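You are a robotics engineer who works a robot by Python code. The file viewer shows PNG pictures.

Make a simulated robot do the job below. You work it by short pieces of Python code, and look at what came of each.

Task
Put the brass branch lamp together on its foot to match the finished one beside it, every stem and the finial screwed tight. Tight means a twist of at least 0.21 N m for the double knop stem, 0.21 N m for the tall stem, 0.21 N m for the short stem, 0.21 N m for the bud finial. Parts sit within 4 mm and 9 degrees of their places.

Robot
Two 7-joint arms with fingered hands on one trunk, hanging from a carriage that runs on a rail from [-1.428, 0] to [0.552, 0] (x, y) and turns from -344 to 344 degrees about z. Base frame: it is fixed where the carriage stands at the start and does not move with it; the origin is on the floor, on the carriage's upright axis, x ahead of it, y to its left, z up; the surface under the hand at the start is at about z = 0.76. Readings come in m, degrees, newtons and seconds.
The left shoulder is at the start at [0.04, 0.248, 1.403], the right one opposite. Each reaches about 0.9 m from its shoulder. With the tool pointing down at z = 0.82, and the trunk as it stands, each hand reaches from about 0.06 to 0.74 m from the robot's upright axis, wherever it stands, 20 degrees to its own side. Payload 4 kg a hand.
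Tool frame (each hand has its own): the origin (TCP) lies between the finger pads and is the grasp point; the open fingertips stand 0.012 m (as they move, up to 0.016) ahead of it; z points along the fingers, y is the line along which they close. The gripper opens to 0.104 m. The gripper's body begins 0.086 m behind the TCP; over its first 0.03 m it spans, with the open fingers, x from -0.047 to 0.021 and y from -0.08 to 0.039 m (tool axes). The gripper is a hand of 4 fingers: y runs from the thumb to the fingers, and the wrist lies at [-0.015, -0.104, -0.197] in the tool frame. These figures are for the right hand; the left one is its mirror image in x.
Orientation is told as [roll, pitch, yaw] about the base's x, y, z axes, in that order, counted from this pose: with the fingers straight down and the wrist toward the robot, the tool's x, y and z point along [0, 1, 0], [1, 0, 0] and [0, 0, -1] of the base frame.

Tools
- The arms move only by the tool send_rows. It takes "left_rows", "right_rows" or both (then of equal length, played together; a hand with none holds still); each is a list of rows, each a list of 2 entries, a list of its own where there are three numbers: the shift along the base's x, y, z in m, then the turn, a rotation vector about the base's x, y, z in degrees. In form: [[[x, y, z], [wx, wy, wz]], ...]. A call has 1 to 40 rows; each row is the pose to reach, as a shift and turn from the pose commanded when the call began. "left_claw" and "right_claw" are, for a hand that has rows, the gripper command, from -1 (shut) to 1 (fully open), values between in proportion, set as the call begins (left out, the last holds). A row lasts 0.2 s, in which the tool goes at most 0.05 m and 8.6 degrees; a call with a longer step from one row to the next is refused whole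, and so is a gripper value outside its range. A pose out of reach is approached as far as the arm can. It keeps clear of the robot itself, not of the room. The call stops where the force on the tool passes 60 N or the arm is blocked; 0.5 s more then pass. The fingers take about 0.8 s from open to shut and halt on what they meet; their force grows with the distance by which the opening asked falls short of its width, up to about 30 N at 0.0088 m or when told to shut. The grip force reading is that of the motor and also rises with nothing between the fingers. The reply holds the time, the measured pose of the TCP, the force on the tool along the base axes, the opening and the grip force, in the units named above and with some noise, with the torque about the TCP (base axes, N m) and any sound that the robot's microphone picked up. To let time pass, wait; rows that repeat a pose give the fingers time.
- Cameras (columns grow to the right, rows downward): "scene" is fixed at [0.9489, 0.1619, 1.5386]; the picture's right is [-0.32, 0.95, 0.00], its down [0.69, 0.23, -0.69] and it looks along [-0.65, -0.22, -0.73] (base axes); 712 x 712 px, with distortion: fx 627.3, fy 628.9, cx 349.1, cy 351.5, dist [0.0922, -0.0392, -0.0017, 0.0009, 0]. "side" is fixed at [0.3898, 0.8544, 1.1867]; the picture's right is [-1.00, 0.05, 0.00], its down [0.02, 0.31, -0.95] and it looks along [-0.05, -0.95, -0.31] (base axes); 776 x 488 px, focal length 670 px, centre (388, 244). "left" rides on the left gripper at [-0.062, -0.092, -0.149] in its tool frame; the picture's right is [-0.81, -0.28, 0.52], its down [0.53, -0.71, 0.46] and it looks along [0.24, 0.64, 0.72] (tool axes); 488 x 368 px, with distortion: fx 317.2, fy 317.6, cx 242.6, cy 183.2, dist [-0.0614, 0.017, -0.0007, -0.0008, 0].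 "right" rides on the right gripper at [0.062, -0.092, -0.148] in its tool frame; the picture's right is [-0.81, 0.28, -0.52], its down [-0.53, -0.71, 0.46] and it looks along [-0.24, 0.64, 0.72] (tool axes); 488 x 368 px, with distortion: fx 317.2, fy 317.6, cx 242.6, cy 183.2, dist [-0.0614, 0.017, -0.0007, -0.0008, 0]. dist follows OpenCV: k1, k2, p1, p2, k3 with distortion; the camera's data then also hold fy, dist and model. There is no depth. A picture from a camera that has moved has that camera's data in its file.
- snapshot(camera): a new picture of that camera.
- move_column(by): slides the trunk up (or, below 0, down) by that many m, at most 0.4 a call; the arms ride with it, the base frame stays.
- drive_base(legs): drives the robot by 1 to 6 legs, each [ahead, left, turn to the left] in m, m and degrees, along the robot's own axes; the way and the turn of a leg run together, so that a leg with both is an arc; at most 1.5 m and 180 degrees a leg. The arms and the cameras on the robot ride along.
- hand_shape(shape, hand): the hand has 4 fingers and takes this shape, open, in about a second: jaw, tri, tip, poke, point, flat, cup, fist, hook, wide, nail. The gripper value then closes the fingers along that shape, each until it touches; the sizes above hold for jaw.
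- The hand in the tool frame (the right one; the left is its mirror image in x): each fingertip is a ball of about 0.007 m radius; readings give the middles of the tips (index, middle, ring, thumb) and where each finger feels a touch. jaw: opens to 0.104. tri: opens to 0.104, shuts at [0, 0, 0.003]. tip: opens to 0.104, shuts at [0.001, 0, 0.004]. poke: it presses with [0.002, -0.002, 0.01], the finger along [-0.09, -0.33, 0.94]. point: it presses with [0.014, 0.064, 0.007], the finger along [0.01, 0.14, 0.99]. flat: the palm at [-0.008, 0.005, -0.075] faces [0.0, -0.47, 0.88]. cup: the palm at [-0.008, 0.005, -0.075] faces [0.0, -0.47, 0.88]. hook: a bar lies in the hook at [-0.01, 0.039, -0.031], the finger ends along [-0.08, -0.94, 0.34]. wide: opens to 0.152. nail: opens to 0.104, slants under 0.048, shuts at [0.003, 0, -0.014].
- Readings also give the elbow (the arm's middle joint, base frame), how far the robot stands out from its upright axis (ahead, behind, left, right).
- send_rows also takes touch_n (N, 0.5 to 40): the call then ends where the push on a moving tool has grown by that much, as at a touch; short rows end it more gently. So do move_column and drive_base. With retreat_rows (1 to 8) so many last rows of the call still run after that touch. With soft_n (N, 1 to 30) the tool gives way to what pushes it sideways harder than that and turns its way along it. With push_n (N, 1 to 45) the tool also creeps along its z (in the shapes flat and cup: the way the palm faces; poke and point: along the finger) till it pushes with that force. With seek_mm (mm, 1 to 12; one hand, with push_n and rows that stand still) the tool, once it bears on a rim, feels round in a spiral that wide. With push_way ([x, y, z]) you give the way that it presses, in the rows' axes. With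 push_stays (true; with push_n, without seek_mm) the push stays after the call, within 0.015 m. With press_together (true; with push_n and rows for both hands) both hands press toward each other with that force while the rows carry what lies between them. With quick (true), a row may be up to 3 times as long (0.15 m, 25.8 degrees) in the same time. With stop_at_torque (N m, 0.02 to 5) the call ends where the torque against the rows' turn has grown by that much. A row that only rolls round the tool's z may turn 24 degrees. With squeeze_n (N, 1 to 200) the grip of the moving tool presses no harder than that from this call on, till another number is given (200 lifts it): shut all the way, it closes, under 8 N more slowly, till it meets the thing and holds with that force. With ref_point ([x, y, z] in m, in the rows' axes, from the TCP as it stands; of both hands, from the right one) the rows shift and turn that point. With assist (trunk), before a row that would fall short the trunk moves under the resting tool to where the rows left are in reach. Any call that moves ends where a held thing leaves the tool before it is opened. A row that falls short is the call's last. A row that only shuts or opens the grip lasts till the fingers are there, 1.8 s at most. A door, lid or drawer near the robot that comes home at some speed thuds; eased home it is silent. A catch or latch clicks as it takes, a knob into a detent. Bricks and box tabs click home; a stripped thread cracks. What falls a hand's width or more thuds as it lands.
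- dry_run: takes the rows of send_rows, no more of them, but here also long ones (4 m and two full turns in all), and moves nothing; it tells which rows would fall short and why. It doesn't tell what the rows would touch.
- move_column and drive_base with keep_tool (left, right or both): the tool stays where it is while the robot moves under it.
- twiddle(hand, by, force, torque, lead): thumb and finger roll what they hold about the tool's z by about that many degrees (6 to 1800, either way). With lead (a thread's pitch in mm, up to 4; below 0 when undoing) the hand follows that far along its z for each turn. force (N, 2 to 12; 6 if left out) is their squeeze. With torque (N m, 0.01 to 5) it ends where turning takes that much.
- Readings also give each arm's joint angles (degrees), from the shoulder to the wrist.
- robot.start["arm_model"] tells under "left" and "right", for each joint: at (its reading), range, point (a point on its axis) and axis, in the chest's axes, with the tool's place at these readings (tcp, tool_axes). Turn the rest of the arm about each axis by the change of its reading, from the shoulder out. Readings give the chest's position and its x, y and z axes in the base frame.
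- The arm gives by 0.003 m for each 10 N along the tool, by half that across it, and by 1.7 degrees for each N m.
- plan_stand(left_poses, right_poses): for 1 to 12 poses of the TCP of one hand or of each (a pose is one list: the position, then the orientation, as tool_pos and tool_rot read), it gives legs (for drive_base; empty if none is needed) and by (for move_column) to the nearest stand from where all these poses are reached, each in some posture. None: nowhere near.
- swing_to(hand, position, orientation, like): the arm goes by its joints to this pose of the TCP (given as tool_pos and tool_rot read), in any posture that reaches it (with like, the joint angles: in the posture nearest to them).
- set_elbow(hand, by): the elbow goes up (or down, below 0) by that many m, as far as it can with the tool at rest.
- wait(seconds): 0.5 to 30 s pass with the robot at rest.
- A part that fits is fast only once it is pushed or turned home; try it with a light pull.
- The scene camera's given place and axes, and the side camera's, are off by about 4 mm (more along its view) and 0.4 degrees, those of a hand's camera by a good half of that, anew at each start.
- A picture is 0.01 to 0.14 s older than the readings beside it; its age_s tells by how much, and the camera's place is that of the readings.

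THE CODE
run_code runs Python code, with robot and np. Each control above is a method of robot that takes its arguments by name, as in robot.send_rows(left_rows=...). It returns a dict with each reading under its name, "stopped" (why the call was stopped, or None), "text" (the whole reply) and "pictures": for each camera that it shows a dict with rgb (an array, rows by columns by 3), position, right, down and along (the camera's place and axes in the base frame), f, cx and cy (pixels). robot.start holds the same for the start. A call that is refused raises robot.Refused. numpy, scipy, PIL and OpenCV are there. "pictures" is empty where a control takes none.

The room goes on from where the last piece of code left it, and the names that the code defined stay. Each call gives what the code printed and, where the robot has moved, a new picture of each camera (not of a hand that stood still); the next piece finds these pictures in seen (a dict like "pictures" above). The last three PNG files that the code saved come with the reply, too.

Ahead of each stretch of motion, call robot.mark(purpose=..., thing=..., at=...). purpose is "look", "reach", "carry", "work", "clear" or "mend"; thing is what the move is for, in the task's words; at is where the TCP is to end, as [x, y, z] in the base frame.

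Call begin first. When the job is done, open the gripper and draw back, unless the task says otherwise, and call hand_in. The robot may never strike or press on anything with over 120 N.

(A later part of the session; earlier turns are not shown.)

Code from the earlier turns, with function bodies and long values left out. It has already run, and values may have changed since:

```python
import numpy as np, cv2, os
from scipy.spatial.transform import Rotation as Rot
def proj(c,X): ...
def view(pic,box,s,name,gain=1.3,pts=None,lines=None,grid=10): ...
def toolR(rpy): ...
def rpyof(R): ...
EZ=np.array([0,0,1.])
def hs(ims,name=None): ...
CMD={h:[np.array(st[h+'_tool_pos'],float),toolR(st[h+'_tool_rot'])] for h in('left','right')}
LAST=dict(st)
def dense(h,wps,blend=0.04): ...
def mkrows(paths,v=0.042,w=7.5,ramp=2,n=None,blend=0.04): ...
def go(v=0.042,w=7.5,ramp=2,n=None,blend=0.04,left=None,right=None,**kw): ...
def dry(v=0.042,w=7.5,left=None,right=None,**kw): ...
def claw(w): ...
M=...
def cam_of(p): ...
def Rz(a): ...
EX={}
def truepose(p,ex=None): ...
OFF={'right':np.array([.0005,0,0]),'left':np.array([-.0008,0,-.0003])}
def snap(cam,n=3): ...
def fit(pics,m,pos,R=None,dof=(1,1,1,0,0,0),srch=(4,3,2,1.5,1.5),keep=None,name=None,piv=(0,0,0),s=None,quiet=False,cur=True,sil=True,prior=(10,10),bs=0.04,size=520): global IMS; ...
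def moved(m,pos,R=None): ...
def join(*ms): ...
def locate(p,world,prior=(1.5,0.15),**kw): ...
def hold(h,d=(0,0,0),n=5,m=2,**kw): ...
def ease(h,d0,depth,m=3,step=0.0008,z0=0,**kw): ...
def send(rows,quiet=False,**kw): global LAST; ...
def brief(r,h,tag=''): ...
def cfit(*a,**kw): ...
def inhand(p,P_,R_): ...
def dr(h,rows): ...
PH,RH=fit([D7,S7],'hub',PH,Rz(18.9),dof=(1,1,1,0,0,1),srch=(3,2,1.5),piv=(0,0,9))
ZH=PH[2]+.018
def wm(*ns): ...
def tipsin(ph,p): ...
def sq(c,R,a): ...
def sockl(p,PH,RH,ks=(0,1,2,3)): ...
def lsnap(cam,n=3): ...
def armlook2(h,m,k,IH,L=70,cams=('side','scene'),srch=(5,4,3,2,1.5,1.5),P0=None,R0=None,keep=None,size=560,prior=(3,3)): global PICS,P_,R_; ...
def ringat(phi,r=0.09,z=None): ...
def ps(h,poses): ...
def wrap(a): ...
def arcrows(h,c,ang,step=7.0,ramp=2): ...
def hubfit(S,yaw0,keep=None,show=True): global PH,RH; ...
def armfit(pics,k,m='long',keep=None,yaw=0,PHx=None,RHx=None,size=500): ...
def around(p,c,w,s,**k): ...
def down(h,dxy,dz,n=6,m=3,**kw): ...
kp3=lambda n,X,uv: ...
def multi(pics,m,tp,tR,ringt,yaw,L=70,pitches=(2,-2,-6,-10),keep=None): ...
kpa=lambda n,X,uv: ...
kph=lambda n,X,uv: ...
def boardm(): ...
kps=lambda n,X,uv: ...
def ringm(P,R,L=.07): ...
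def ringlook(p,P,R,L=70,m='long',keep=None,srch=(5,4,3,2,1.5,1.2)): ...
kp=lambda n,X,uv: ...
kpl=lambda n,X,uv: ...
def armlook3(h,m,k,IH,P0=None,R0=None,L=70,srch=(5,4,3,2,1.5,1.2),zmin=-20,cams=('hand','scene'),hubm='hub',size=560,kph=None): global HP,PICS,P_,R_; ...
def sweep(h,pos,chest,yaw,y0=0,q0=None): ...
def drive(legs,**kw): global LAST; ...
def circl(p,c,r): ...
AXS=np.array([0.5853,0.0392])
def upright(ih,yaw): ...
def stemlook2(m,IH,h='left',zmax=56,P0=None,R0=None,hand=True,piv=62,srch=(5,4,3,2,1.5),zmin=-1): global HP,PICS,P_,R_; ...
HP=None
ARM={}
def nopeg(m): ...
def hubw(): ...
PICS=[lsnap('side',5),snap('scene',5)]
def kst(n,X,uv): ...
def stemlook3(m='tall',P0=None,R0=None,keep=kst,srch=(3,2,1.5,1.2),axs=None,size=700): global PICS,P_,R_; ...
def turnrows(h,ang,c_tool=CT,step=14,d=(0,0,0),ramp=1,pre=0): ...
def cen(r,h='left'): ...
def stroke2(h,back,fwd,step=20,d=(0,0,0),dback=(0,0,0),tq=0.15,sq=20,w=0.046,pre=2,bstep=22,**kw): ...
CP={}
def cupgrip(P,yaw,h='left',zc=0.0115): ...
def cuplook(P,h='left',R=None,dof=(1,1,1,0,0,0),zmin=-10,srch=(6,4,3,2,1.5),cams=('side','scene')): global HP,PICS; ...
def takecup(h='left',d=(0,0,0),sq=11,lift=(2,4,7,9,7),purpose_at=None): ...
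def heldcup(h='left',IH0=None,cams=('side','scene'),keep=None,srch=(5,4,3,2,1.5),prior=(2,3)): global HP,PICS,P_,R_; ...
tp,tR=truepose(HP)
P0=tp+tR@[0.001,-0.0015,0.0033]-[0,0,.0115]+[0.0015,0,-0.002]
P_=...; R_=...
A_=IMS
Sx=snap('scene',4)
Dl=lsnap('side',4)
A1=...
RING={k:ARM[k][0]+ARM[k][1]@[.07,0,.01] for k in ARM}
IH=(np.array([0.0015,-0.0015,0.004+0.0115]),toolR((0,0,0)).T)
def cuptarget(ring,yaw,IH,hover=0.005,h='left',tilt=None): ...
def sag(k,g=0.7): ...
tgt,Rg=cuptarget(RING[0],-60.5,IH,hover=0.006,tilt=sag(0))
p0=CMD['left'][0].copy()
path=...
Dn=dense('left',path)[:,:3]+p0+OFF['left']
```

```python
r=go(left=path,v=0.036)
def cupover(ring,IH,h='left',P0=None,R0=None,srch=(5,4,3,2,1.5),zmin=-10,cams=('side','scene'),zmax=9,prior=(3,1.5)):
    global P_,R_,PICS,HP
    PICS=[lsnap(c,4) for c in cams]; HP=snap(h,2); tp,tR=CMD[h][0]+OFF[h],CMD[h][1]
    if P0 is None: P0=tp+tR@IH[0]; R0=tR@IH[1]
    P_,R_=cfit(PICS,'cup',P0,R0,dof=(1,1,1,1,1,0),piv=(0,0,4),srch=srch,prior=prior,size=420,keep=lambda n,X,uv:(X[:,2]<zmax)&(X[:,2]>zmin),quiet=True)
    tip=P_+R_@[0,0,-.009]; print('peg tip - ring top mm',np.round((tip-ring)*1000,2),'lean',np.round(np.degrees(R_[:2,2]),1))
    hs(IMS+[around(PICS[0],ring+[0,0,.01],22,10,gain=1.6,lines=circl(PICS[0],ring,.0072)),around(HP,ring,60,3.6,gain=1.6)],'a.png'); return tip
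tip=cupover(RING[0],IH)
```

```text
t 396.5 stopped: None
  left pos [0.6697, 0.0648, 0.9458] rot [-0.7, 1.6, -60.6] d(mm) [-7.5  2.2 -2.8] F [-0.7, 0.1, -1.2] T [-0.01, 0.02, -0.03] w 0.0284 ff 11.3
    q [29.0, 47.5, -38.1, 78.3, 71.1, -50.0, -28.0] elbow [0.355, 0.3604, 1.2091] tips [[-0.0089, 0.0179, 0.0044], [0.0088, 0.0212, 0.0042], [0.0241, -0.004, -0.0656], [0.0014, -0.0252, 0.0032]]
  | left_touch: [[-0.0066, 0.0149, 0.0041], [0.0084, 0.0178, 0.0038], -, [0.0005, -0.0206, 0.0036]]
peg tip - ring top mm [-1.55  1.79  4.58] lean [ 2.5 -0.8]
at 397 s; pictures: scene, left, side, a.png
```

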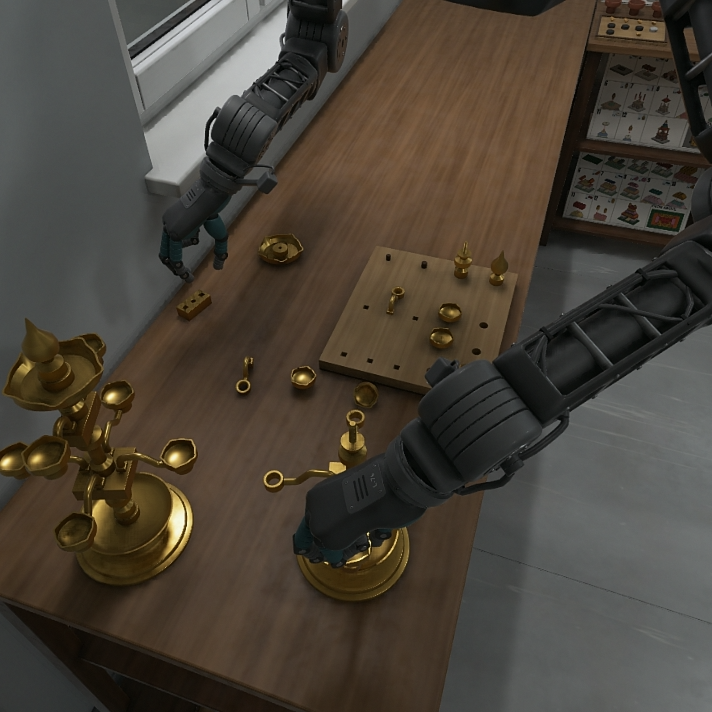

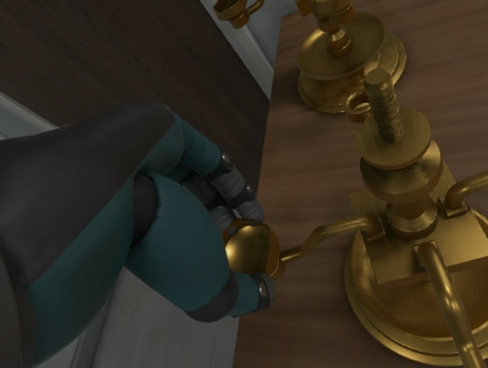

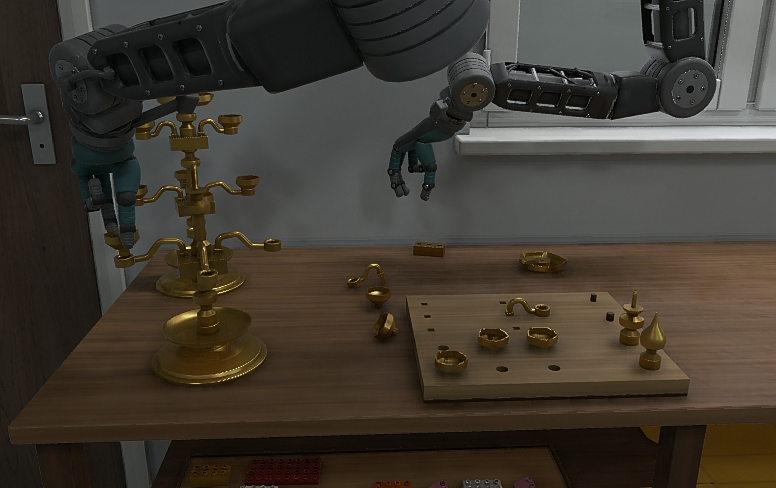

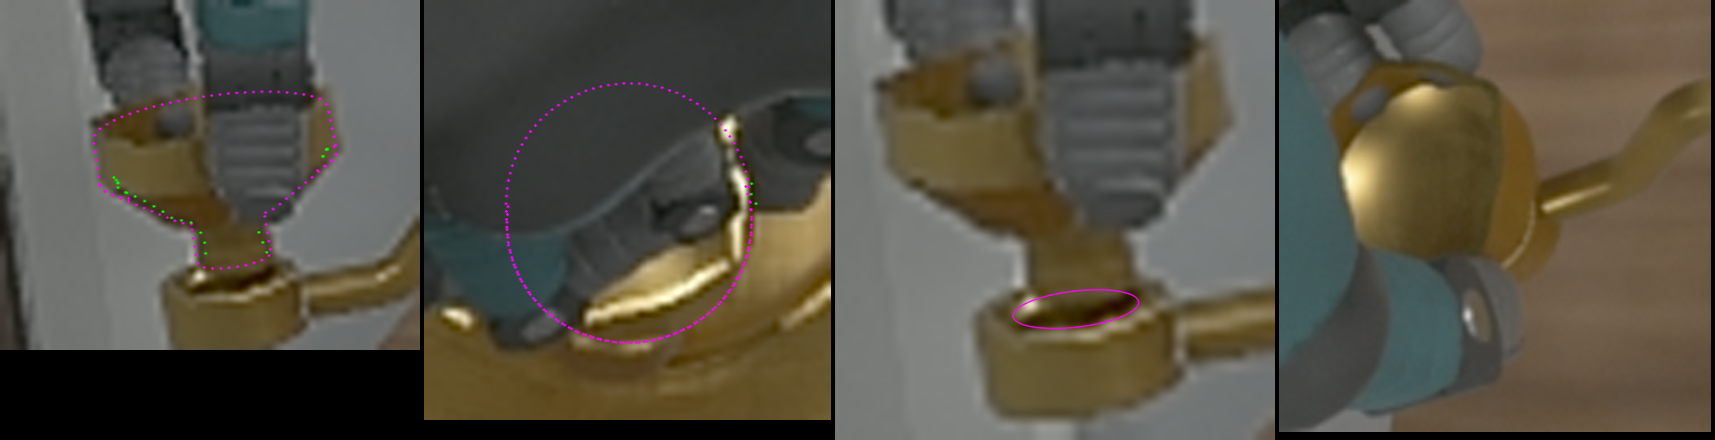

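```python
PLACED={}
def hubw(ks=(0,1,2,3),tall=True): 
    ms=[moved(dict(prims=M['hub']['prims'],curves=[]),PH,RH)]+[moved(nopeg('long'),*ARM[k]) for k in ks]
    if tall: ms.append(moved('tall',np.r_[AXS,ZH]))
    return join(*ms)
def handmask(p):
    """pixels of the hand and what it holds: dark grey/teal area and a disc round the TCP"""
    im=p['rgb'].astype(np.float32); m=((im[...,0]-im[...,2])<6).astype(np.uint8)
    c=cam_of(p); tp,tR=truepose(p); u=proj(c,(tp+tR@[0,-.002,.003])[None])[0]
    poly=np.array([[0,120],[130,92],[175,105],[240,165],[270,215],[285,290],[235,325],[185,320],[130,275],[90,345],[0,368]])
    if p['name']=='right': poly[:,0]=487-poly[:,0]
    k=np.zeros(m.shape,np.uint8); cv2.fillPoly(k,[poly],1); cv2.circle(k,(int(u[0]),int(u[1])),34,1,-1); return k
def vis(p):
    k=handmask(p); H,W=k.shape
    def f(n,X,uv):
        u=np.clip(np.round(uv).astype(int),0,[W-1,H-1]); return k[u[:,1],u[:,0]]==0
    return f
locate(HP,hubw(),prior=(3,0.2),srch=(7,5,4,3,2,1.5),size=600,keep=vis(HP)); A_=IMS[:1]
tp,tR=truepose(HP)
Pq,Rq=fit([PICS[0],HP],'cup',P_,R_,dof=(1,1,1,1,1,0),piv=(0,0,4),srch=(3,2,1.5),prior=(3,1),size=420,keep=lambda n,X,uv:((X[:,2]<15)&(X[:,2]>-8)) if n=='side' else (uv[:,0]>232)&(uv[:,1]<268))
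print('peg tip - ring top mm',np.round((Pq+Rq@[0,0,-.009]-RING[0])*1000,2),'band in tool',np.round(tR.T@(Pq+Rq@[0,0,.0115]-tp)*1000,1))
print('by grip centre',cen(LAST),np.round((tp+tR@[0.001,-0.0012,0.0245]-RING[0])*1000,1))
hs(A_+IMS,'a.png')
```

```text
hand true-cmd mm [-7.9  2.1 -5.2] true-read [-0.4 -0.1 -2.4] rot [-0.52  0.27 -0.14]
fit pos [0.6703 0.0675 0.9283] rpy [ -1.7   1.6 -60.5] n [34, 88] bias [0.04 0.12] med 0.21 sd [0.19 0.18 0.32 0.54 0.49]
peg tip - ring top mm [-1.87  1.13  4.14] band in tool [ 2.7 -1.5  3.6]
by grip centre [[ 4.3 -1.4 19.6]
 [ 3.9 -1.8 23.5]] [-2.9  0.   3.8]
at 397 s; pictures: a.png
```

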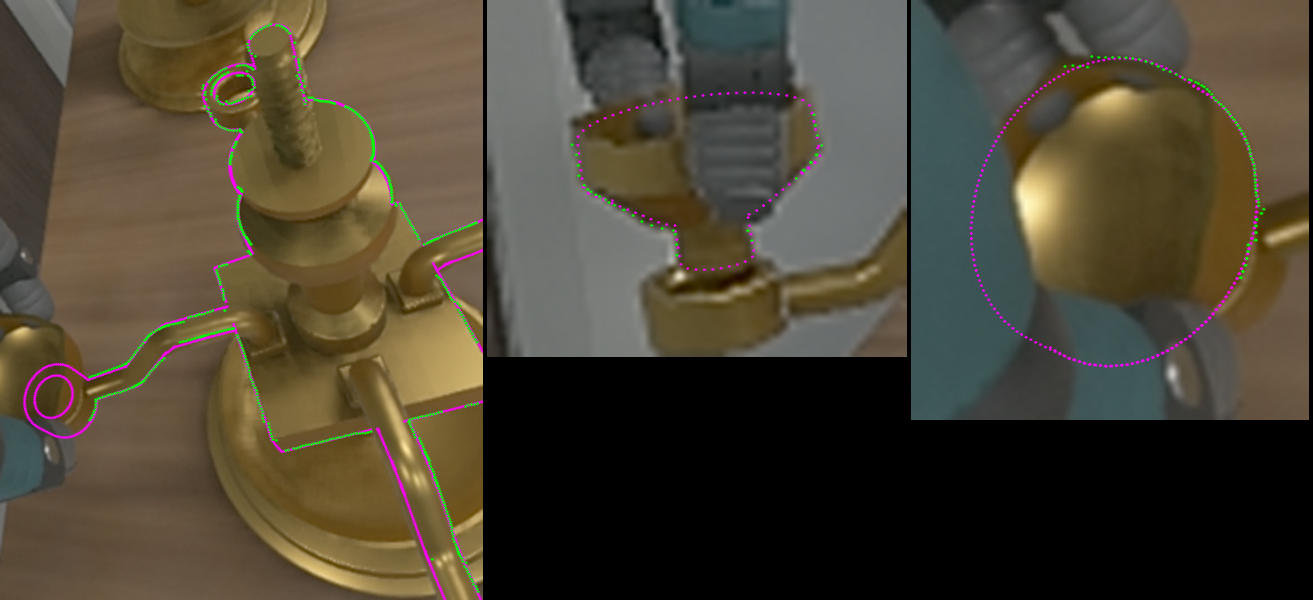

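```python
IH=inhand(HP,Pq,Rq); OFF['left']=tp-CMD['left'][0]; EX[id(HP)][:3]=0
r=ease('left',(1.3,-1.0),11.5,m=2,step=0.0019,z0=2,touch_n=3)
tip=cupover(RING[0],IH,zmin=1,zmax=15)
```

```text
t 398.7 stopped: None
  left pos [0.6719, 0.0647, 0.9338] rot [-0.7, 1.6, -60.6] d(mm) [-6.6  3.1 -1.3] F [0.4, 0.2, -0.2] T [0.0, -0.01, 0.03] w 0.0283 ff 11.1
    q [29.0, 46.1, -38.4, 76.0, 71.1, -49.1, -29.5] elbow [0.3562, 0.3531, 1.2063] tips [[-0.0089, 0.0179, 0.0044], [0.0081, 0.0215, 0.0026], [0.0241, -0.004, -0.0656], [-0.0016, -0.0249, 0.0048]]
  | left_touch: [[-0.006, 0.0152, 0.004], [0.0076, 0.0162, 0.0029], -, [-0.0005, -0.0203, 0.003]]
peg tip - ring top mm [-1.63  0.43 -8.82] lean [ 2.4 -1.2]
at 400 s; pictures: scene, left, side, a.png
```

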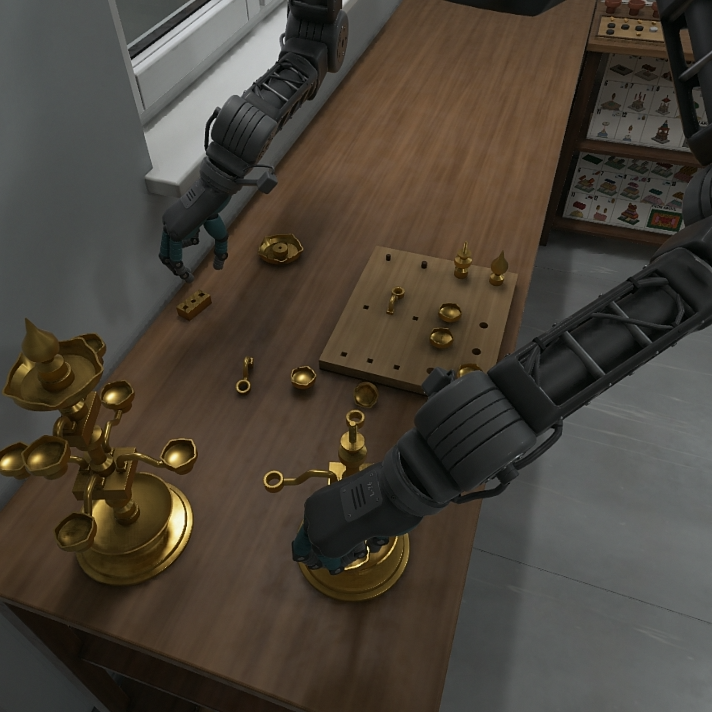

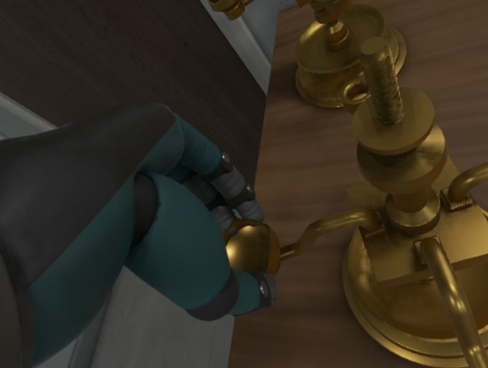

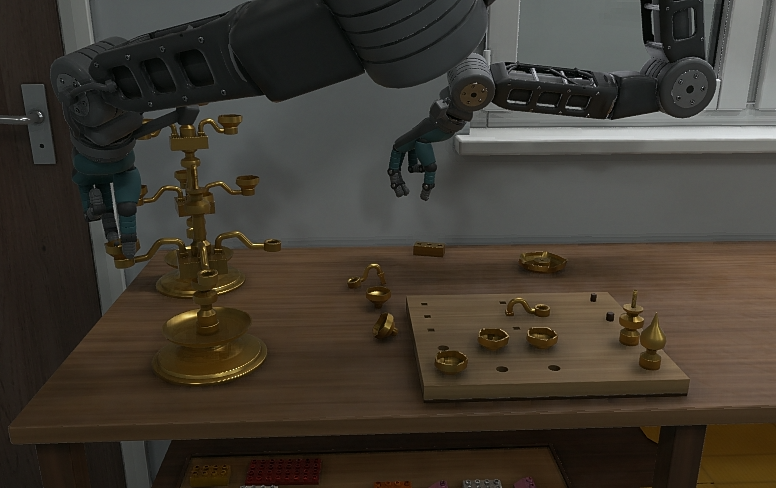

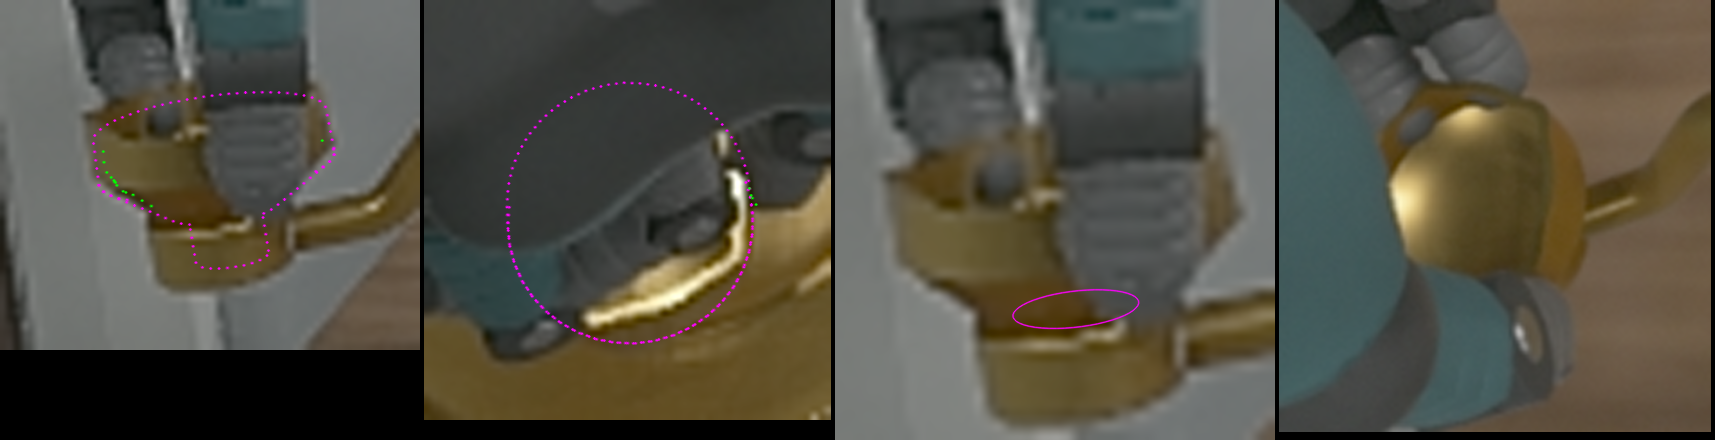

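```python
S=snap('scene',3); D=lsnap('side',3); HP=snap('left',2)
view(S,(0,0,712,712),1.5,'a.png',grid=0); view(D,(0,0,776,488),1.5,'b.png',grid=0); view(HP,(0,0,488,368),2,'c.png',grid=0)
print(LAST['left_joint angles'],LAST['left_elbow'],LAST['left_fingertips'],LAST.get('left_touch'),LAST['left_force'],LAST['left_width'])
print(robot.start['arm_model']['left']['range'])
```

```text
[29.0, 46.1, -38.4, 76.0, 71.1, -49.1, -29.5] [0.3562, 0.3531, 1.2063] [[-0.0089, 0.0179, 0.0044], [0.0081, 0.0215, 0.0026], [0.0241, -0.004, -0.0656], [-0.0016, -0.0249, 0.0048]] [[-0.006, 0.0152, 0.004], [0.0076, 0.0162, 0.0029], None, [-0.0005, -0.0203, 0.003]] [0.4, 0.2, -0.2] 0.0283
[[-66.0, 170.0], [-23.0, 147.0], [-147.0, 147.0], [2.0, 144.0], [-164.0, 164.0], [-115.0, 115.0], [-172.0, 172.0]]
at 404 s; pictures: a.png, b.png, c.png
```

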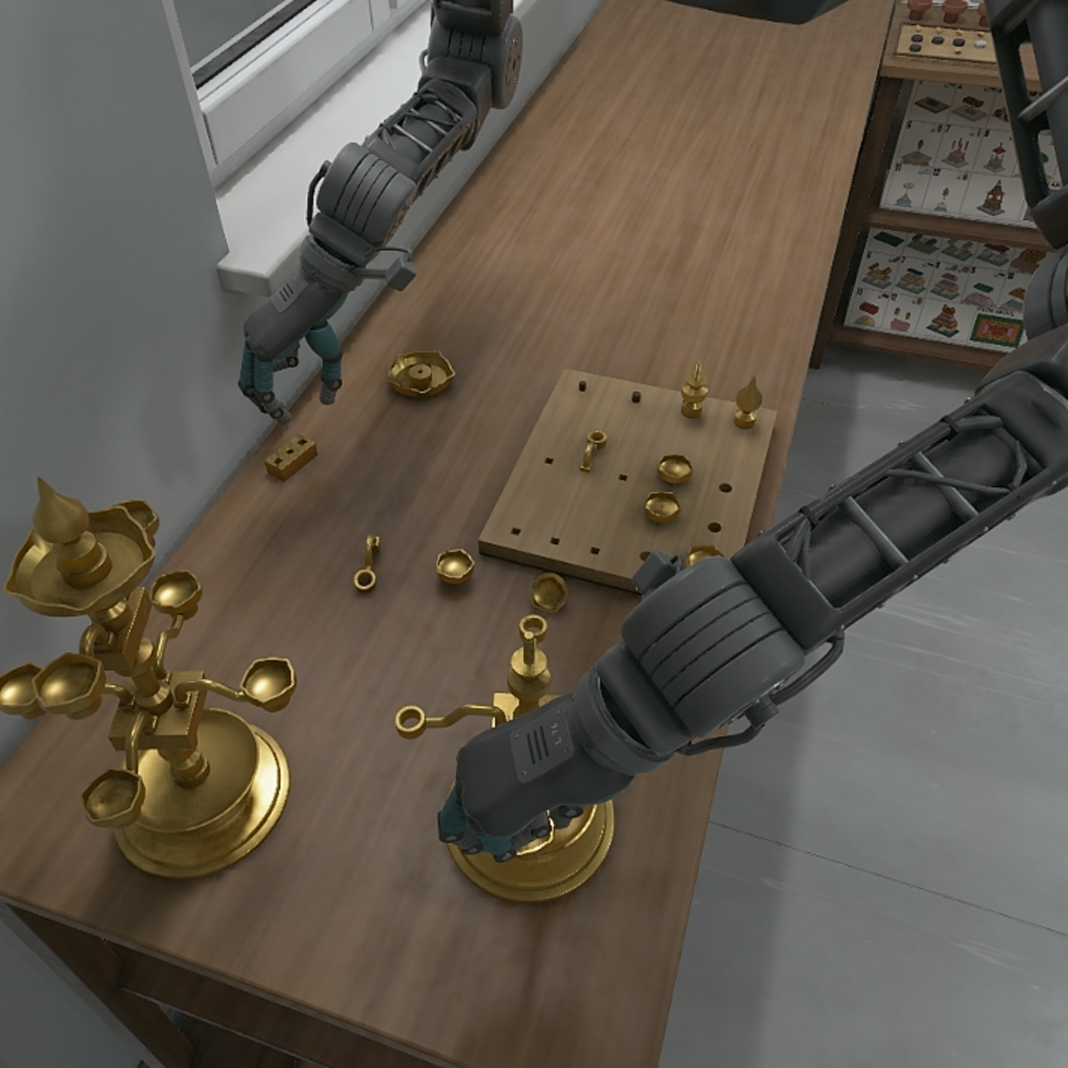

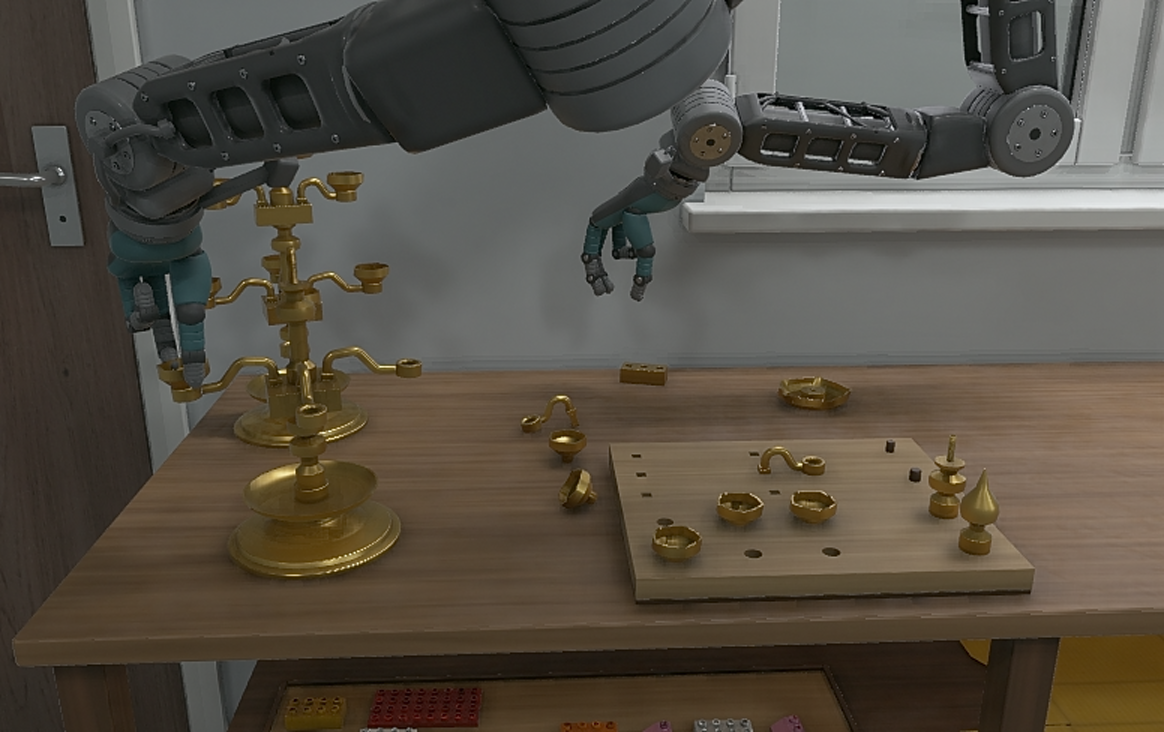

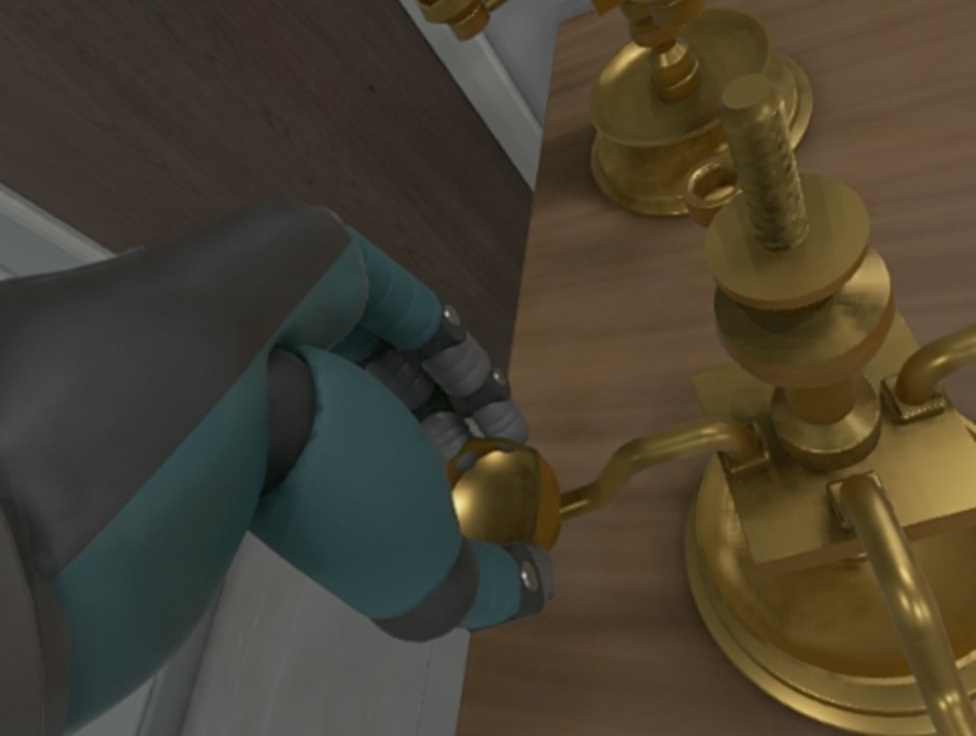

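View /tmp

```text
4.0K	/tmp
```

```python
OFFL=OFF['left'].copy()
OFF['left']=np.array([-0.0055,0.0015,-0.002])
pg,Rg=cupgrip(CP['c1'],-10)
p0=CMD['left'][0].copy()
path=[(p0+[0,0,0.035],None,0.012),(np.array([0.665,0.05,1.068]),(0,0,-55),0.05),(np.array([0.53,-0.03,1.068]),(0,0,-32),0.05),(pg+[0.02,0.01,0.11],(0,0,-12),0.06),(pg+[0,0,0.028],Rg)]
rows=mkrows({'left':path},0.042,7.5,2)['left']
X=p0+rows[:,:3]; d=np.linalg.norm(X[:,:2]-AXS,axis=1); print(np.c_[X,d].round(3))
dr('left',rows)
```

```text
[[ 0.679  0.062  0.948  0.096]
 [ 0.678  0.061  0.975  0.095]
 [ 0.673  0.056  1.013  0.089]
 [ 0.661  0.048  1.05   0.076]
 [ 0.632  0.03   1.067  0.047]
 [ 0.598  0.01   1.068  0.032]
 [ 0.564 -0.01   1.068  0.054]
 [ 0.531 -0.029  1.058  0.087]
 [ 0.503 -0.045  1.036  0.118]
 [ 0.478 -0.059  1.008  0.145]
 [ 0.454 -0.073  0.98   0.172]
 [ 0.43  -0.086  0.952  0.2  ]
 [ 0.407 -0.099  0.923  0.226]
 [ 0.388 -0.11   0.89   0.248]
 [ 0.374 -0.117  0.854  0.263]
 [ 0.367 -0.121  0.829  0.271]
 [ 0.364 -0.122  0.816  0.274]]
17 every row is in reach
at 406 s; pictures: scene, side
```

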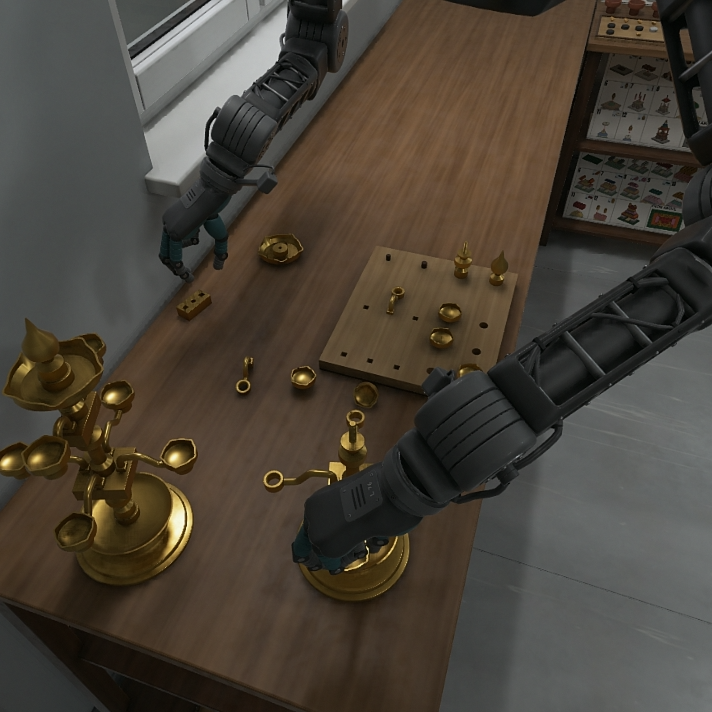

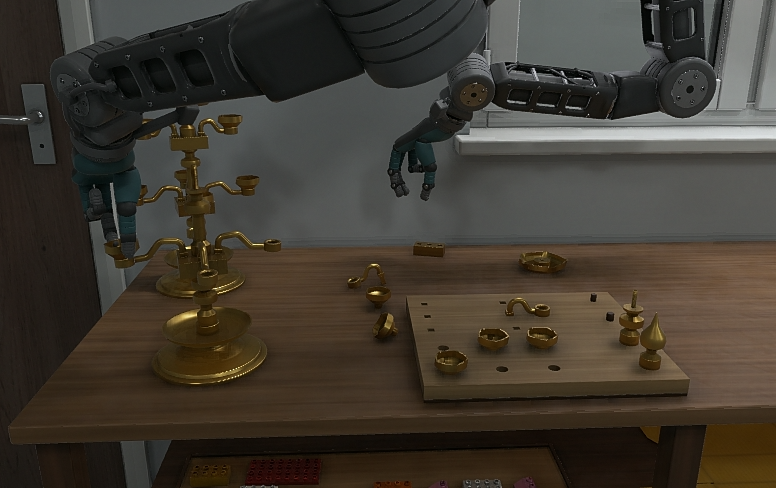

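```python
robot.mark(purpose='clear',thing='cup in the ring of the first arm',at=[0.678,0.061,0.975])
r=send({'left':np.array([[0,0,0,0,0,0],[0,0,0.003,0,0,0.]])},left_claw=claw(0.054),quiet=True); brief(r,'left')
print(r.get('left_touch'))
if r['left_width']>0.045 and not r['stopped']:
    robot.mark(purpose='reach',thing='cup for the second arm',at=list(map(float,pg)))
    r=go(left=path)
    c,tp,tR=cuplook(CP['c1'],R=Rz(36))
```

```text
t 408.1 pos [0.6735, 0.0639, 0.9356] yaw -60.6 F [-0.4, 1.1, -1.5] T [0.0, -0.02, -0.02] w 0.0545 ff 0.1  []
None
t 411.9 stopped: None
  left pos [0.3575, -0.1204, 0.813] rot [0.6, 0.0, -10.4] d(mm) [-6.4  1.8 -3.4] F [-0.1, 0.3, -0.1] T [0.01, -0.01, -0.01] w 0.0545 ff 0.1
    q [7.5, 17.8, -62.4, 94.0, -22.1, -74.9, 82.3] elbow [0.2232, 0.2534, 1.0901] tips [[-0.0085, 0.0333, 0.0055], [0.0086, 0.034, 0.0036], [0.0254, -0.0071, -0.0556], [0.0006, -0.0346, 0.0035]]
band centre in tool [-1.4 -1.1 31.7]
at 412 s; pictures: scene, left, side, a.png
```

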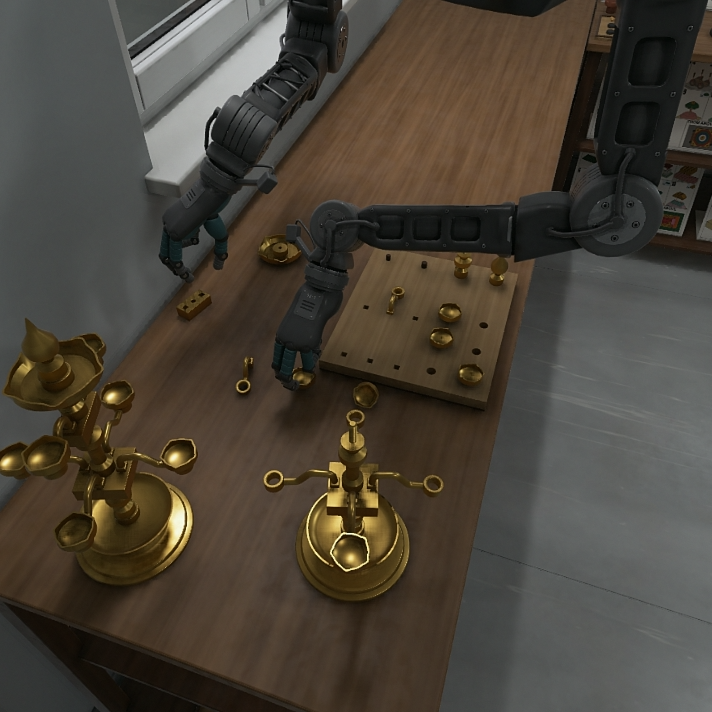

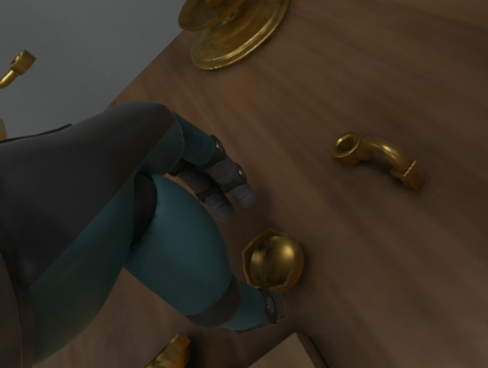

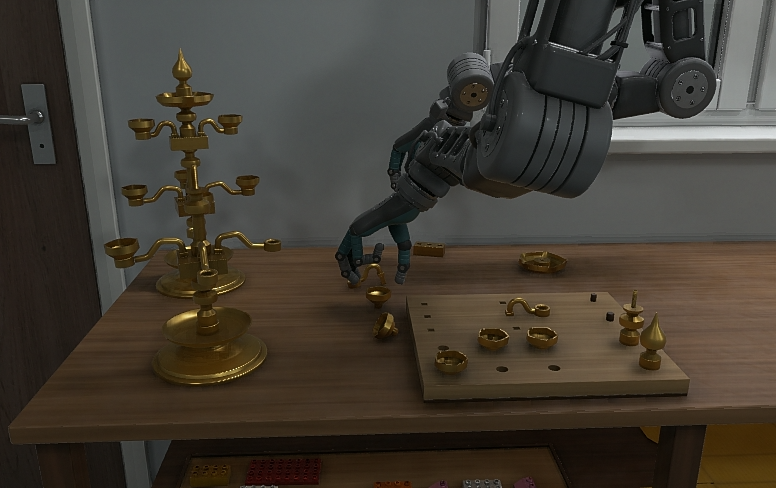

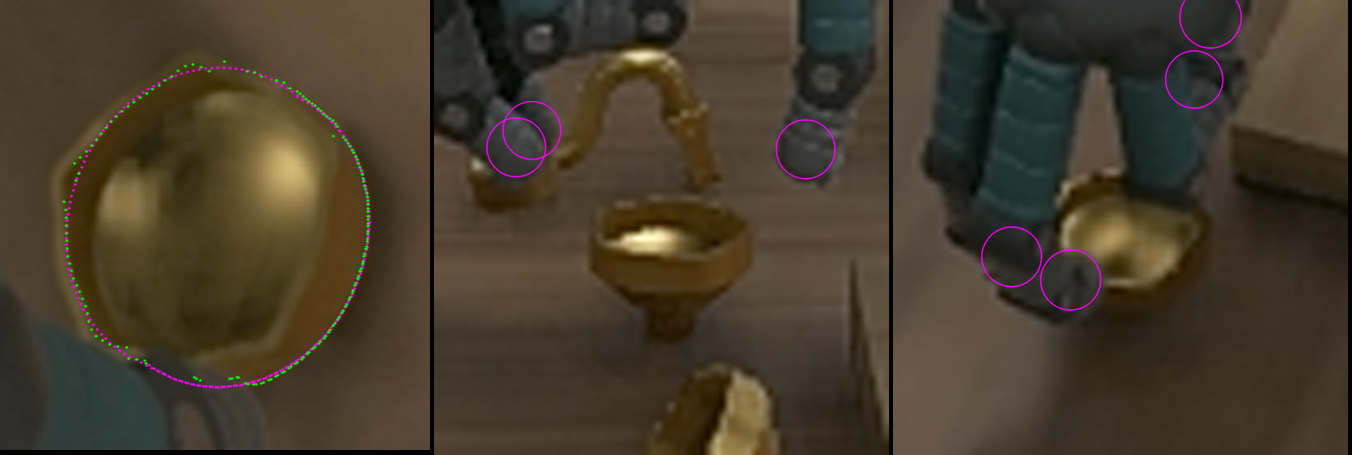

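```python
d=tR@(c-np.array([0,-1.8,3.3]))
print(d)
r=down('left',(d[0]*0.8,d[1]*0.8),-d[2],n=5,quiet=True); brief(r,'left')
c,tp,tR=cuplook(CP['c1'],R=Rz(36))
```

```text
[  0.5399  -1.1793 -28.3827]
 t 413.2 pos [0.3589, -0.1207, 0.7859] yaw -10.4 F [0.2, 0.9, -1.0] T [-0.02, 0.01, -0.01] w 0.0545 ff 0.0  []
band centre in tool [-0.4 -2.8  2.9]
at 413 s; pictures: scene, left, side, a.png
```

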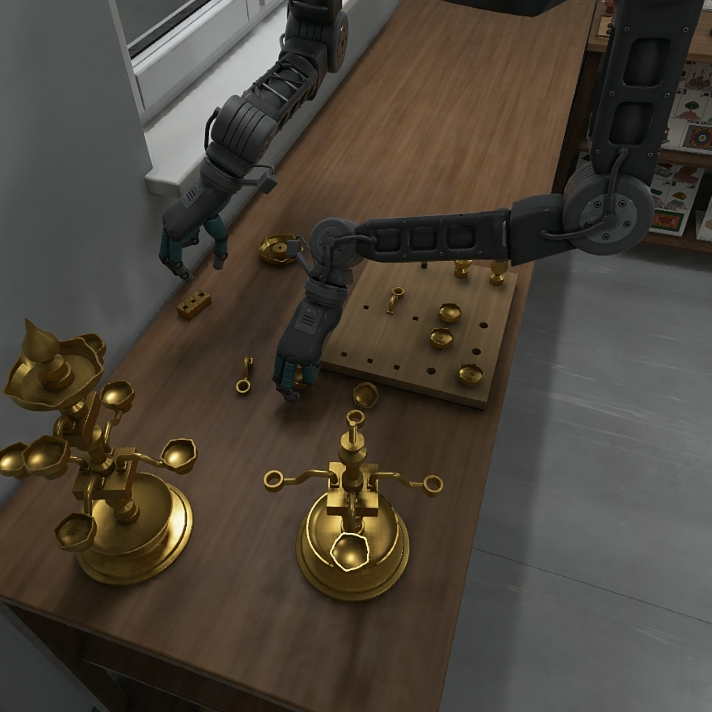

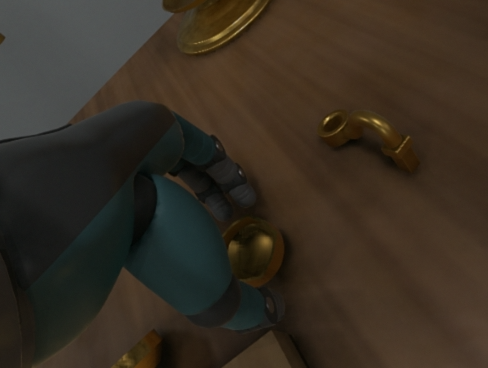

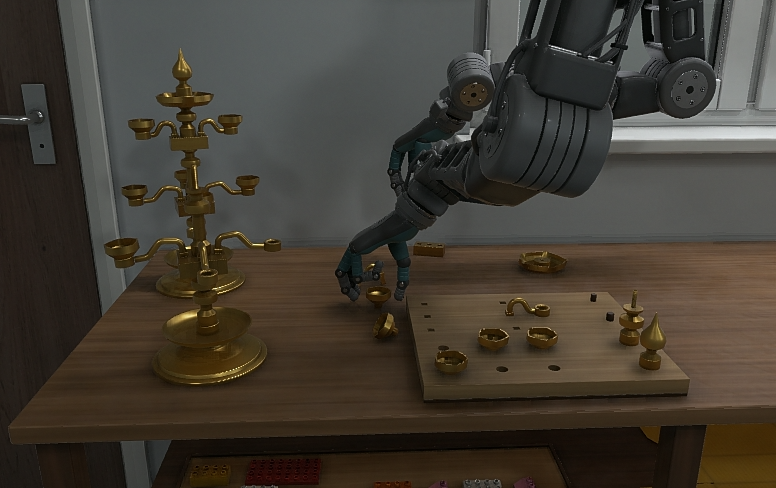

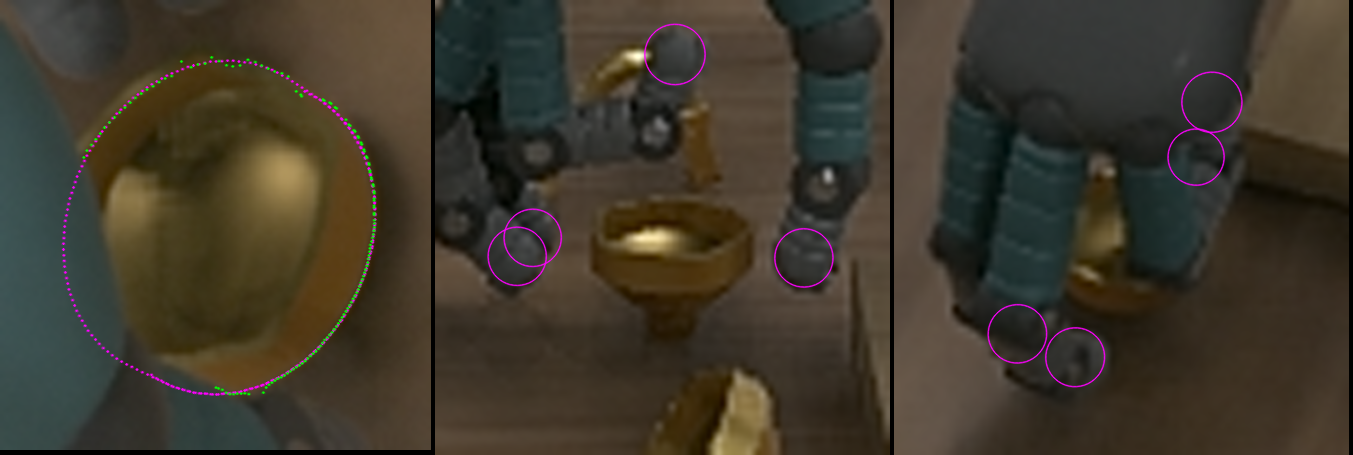

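```python
ok=takecup('left',d=(-0.4,0,0.3),purpose_at=[0.612,-0.047,0.931])
print(cen(LAST))
HP=snap('left',2); PICS=[snap(c,3) for c in('side','scene')]; tp,tR=truepose(HP)
P0=tp+tR@IH[0]
P_,R_=cfit(PICS[:1]+[HP],'cup',P0,np.eye(3),dof=(1,1,1,1,1,0),piv=(0,0,11.5),srch=(4,3,2,1.5),prior=(2,3),size=480,name='a.png')
ih=inhand(HP,P_,R_); print('band centre',np.round((ih[0]+ih[1]@[0,0,.0115])*1000,1),'axis',np.round(ih[1][:,2],3))
```

```text
t 415.2 stopped: None
  left pos [0.3578, -0.1215, 0.7863] rot [0.6, 0.1, -10.4] d(mm) [-6.1  1.7 -2. ] F [-0.4, -0.3, 0.1] T [0.04, -0.01, 0.01] w 0.0289 ff 10.9
    q [7.4, 16.0, -62.7, 88.0, -23.7, -70.9, 84.4] elbow [0.2167, 0.2436, 1.0874] tips [[-0.009, 0.0185, 0.0038], [0.009, 0.0193, 0.0044], [0.0248, -0.0071, -0.0632], [-0.0002, -0.0261, 0.0028]]
  | left_mean force: [-0.04, -0.33, -0.11]
  | left_touch: [[-0.0061, 0.0142, 0.0041], [0.0091, 0.0158, 0.0045], -, [0.0006, -0.0211, 0.0029]]
  | right_mean force: [0.0, 0.06, -0.15]
ok True
t 416.7 stopped: None
  left pos [0.3573, -0.1205, 0.8141] rot [0.6, 0.1, -10.4] d(mm) [-6.6  2.7 -3.2] F [0.4, -0.6, -1.5] T [-0.02, -0.03, 0.02] w 0.029 ff 11.2
    q [7.7, 17.7, -62.5, 94.1, -22.0, -75.1, 82.3] elbow [0.2205, 0.253, 1.0914] tips [[-0.009, 0.0185, 0.0038], [0.009, 0.0193, 0.0044], [0.0248, -0.0052, -0.0658], [-0.0013, -0.0257, 0.0027]]
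  | left_touch: [[-0.0057, 0.0156, 0.0044], [0.0088, 0.016, 0.0041], -, [0.0, -0.0207, 0.0031]]
[[ 2.  -1.8 19. ]
 [ 1.  -2.5 23.3]]
fit pos [ 0.3578 -0.1187  0.8007] rpy [ 2.6 -0.2 -0. ] n [47, 104] bias [-0.01 -0.02] med 0.32 sd [0.18 0.23 0.25 1.2  1.01]
band centre [ 2.2 -1.1  3.1] axis [-0.036  0.002 -0.999]
at 417 s; pictures: scene, left, side, a.png
```

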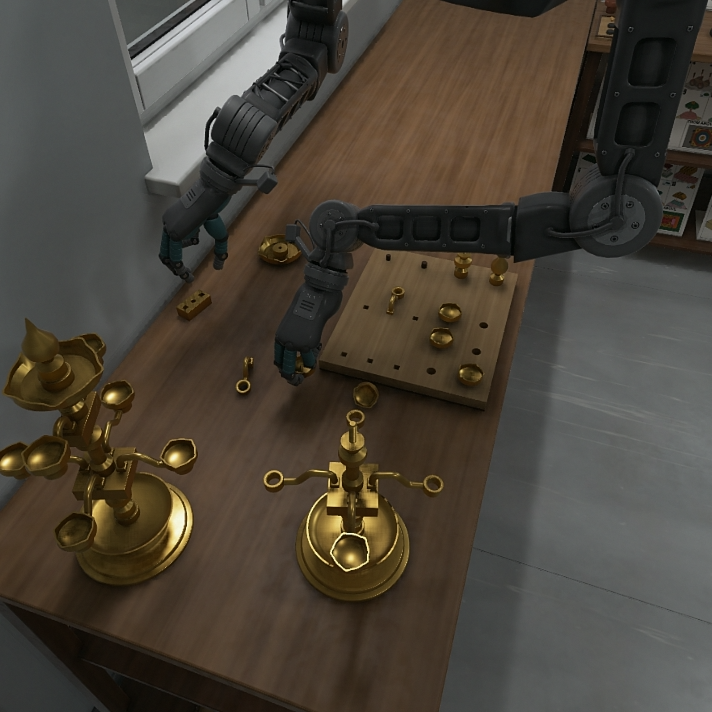

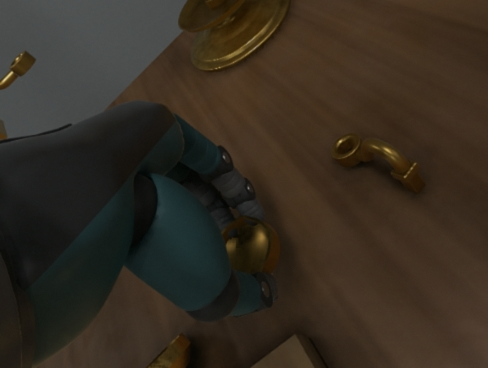

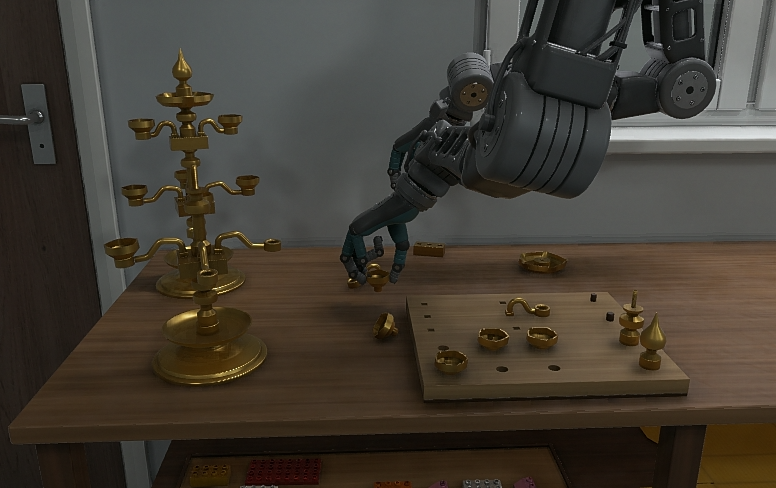

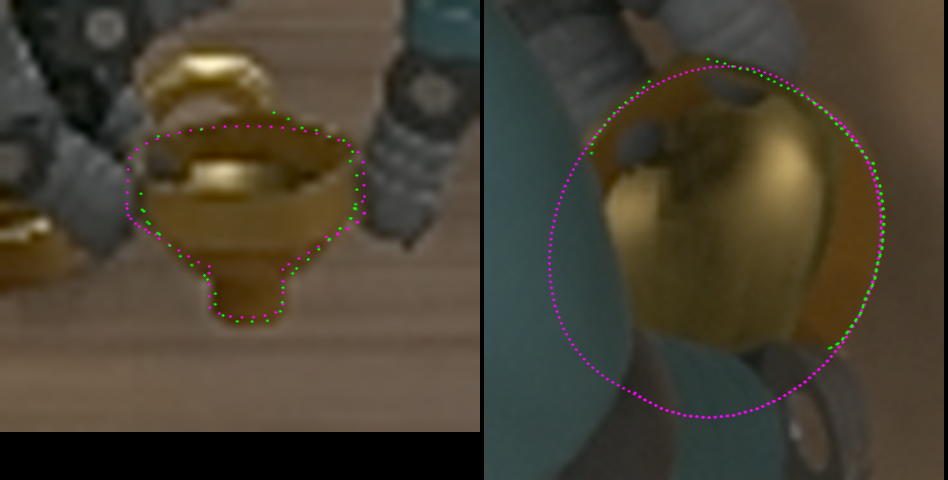

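```python
OFF['left']=np.array([-0.0075,0.002,-0.004])
IH1=(np.array([0.0017,-0.0015,0.015]),toolR((0,0,0)).T)
pt,Rt=cuptarget(np.array(RING[3]),7,IH1,hover=0.006,tilt=sag(3))
print(RING[3],pt,rpyof(Rt))
p0=CMD['left'][0].copy()
path=[(p0+[0.03,0.005,0.06],None,0.04),(pt+[-0.05,-0.03,0.04],Rt,0.05),(pt+[0,0,0.022],Rt,0.015),(pt,Rt)]
rows=mkrows({'left':path},0.04,7.5,3)['left']; print((p0+rows[:,:3]).round(3))
t=dr('left',rows)
if 'every row' in t:
    r=send({'left':rows})
    tip=cupover(np.array(RING[3]),IH1)
```

```text
[ 0.6122 -0.0468  0.9169] [ 0.6216 -0.0504  0.9509] [0.3541 0.5299 7.0016]
[[ 0.368 -0.122  0.826]
 [ 0.377 -0.121  0.844]
 [ 0.393 -0.118  0.868]
 [ 0.421 -0.112  0.895]
 [ 0.454 -0.105  0.916]
 [ 0.486 -0.099  0.936]
 [ 0.519 -0.092  0.957]
 [ 0.552 -0.084  0.976]
 [ 0.588 -0.07   0.984]
 [ 0.612 -0.056  0.976]
 [ 0.621 -0.05   0.961]
 [ 0.622 -0.05   0.951]]
12 every row is in reach
t 419.5 stopped: None
  left pos [0.615, -0.0486, 0.9483] rot [0.8, 0.0, 6.8] d(mm) [-6.6  1.8 -2.6] F [0.2, 1.0, -0.4] T [0.02, 0.01, -0.02] w 0.029 ff 11.2
    q [25.2, 23.6, -39.9, 90.1, -0.8, -81.9, 68.0] elbow [0.3223, 0.2486, 1.1362] tips [[-0.009, 0.0185, 0.0038], [0.0075, 0.0201, 0.004], [0.025, -0.0039, -0.0657], [-0.0001, -0.0262, 0.0036]]
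  | left_touch: [[-0.0056, 0.0136, 0.0043], [0.0081, 0.0165, 0.0041], -, [0.0009, -0.0208, 0.0026]]
peg tip - ring top mm [-2.68  4.12  9.54] lean [ 0.2 -0.1]
at 420 s; pictures: scene, left, side, a.png
```

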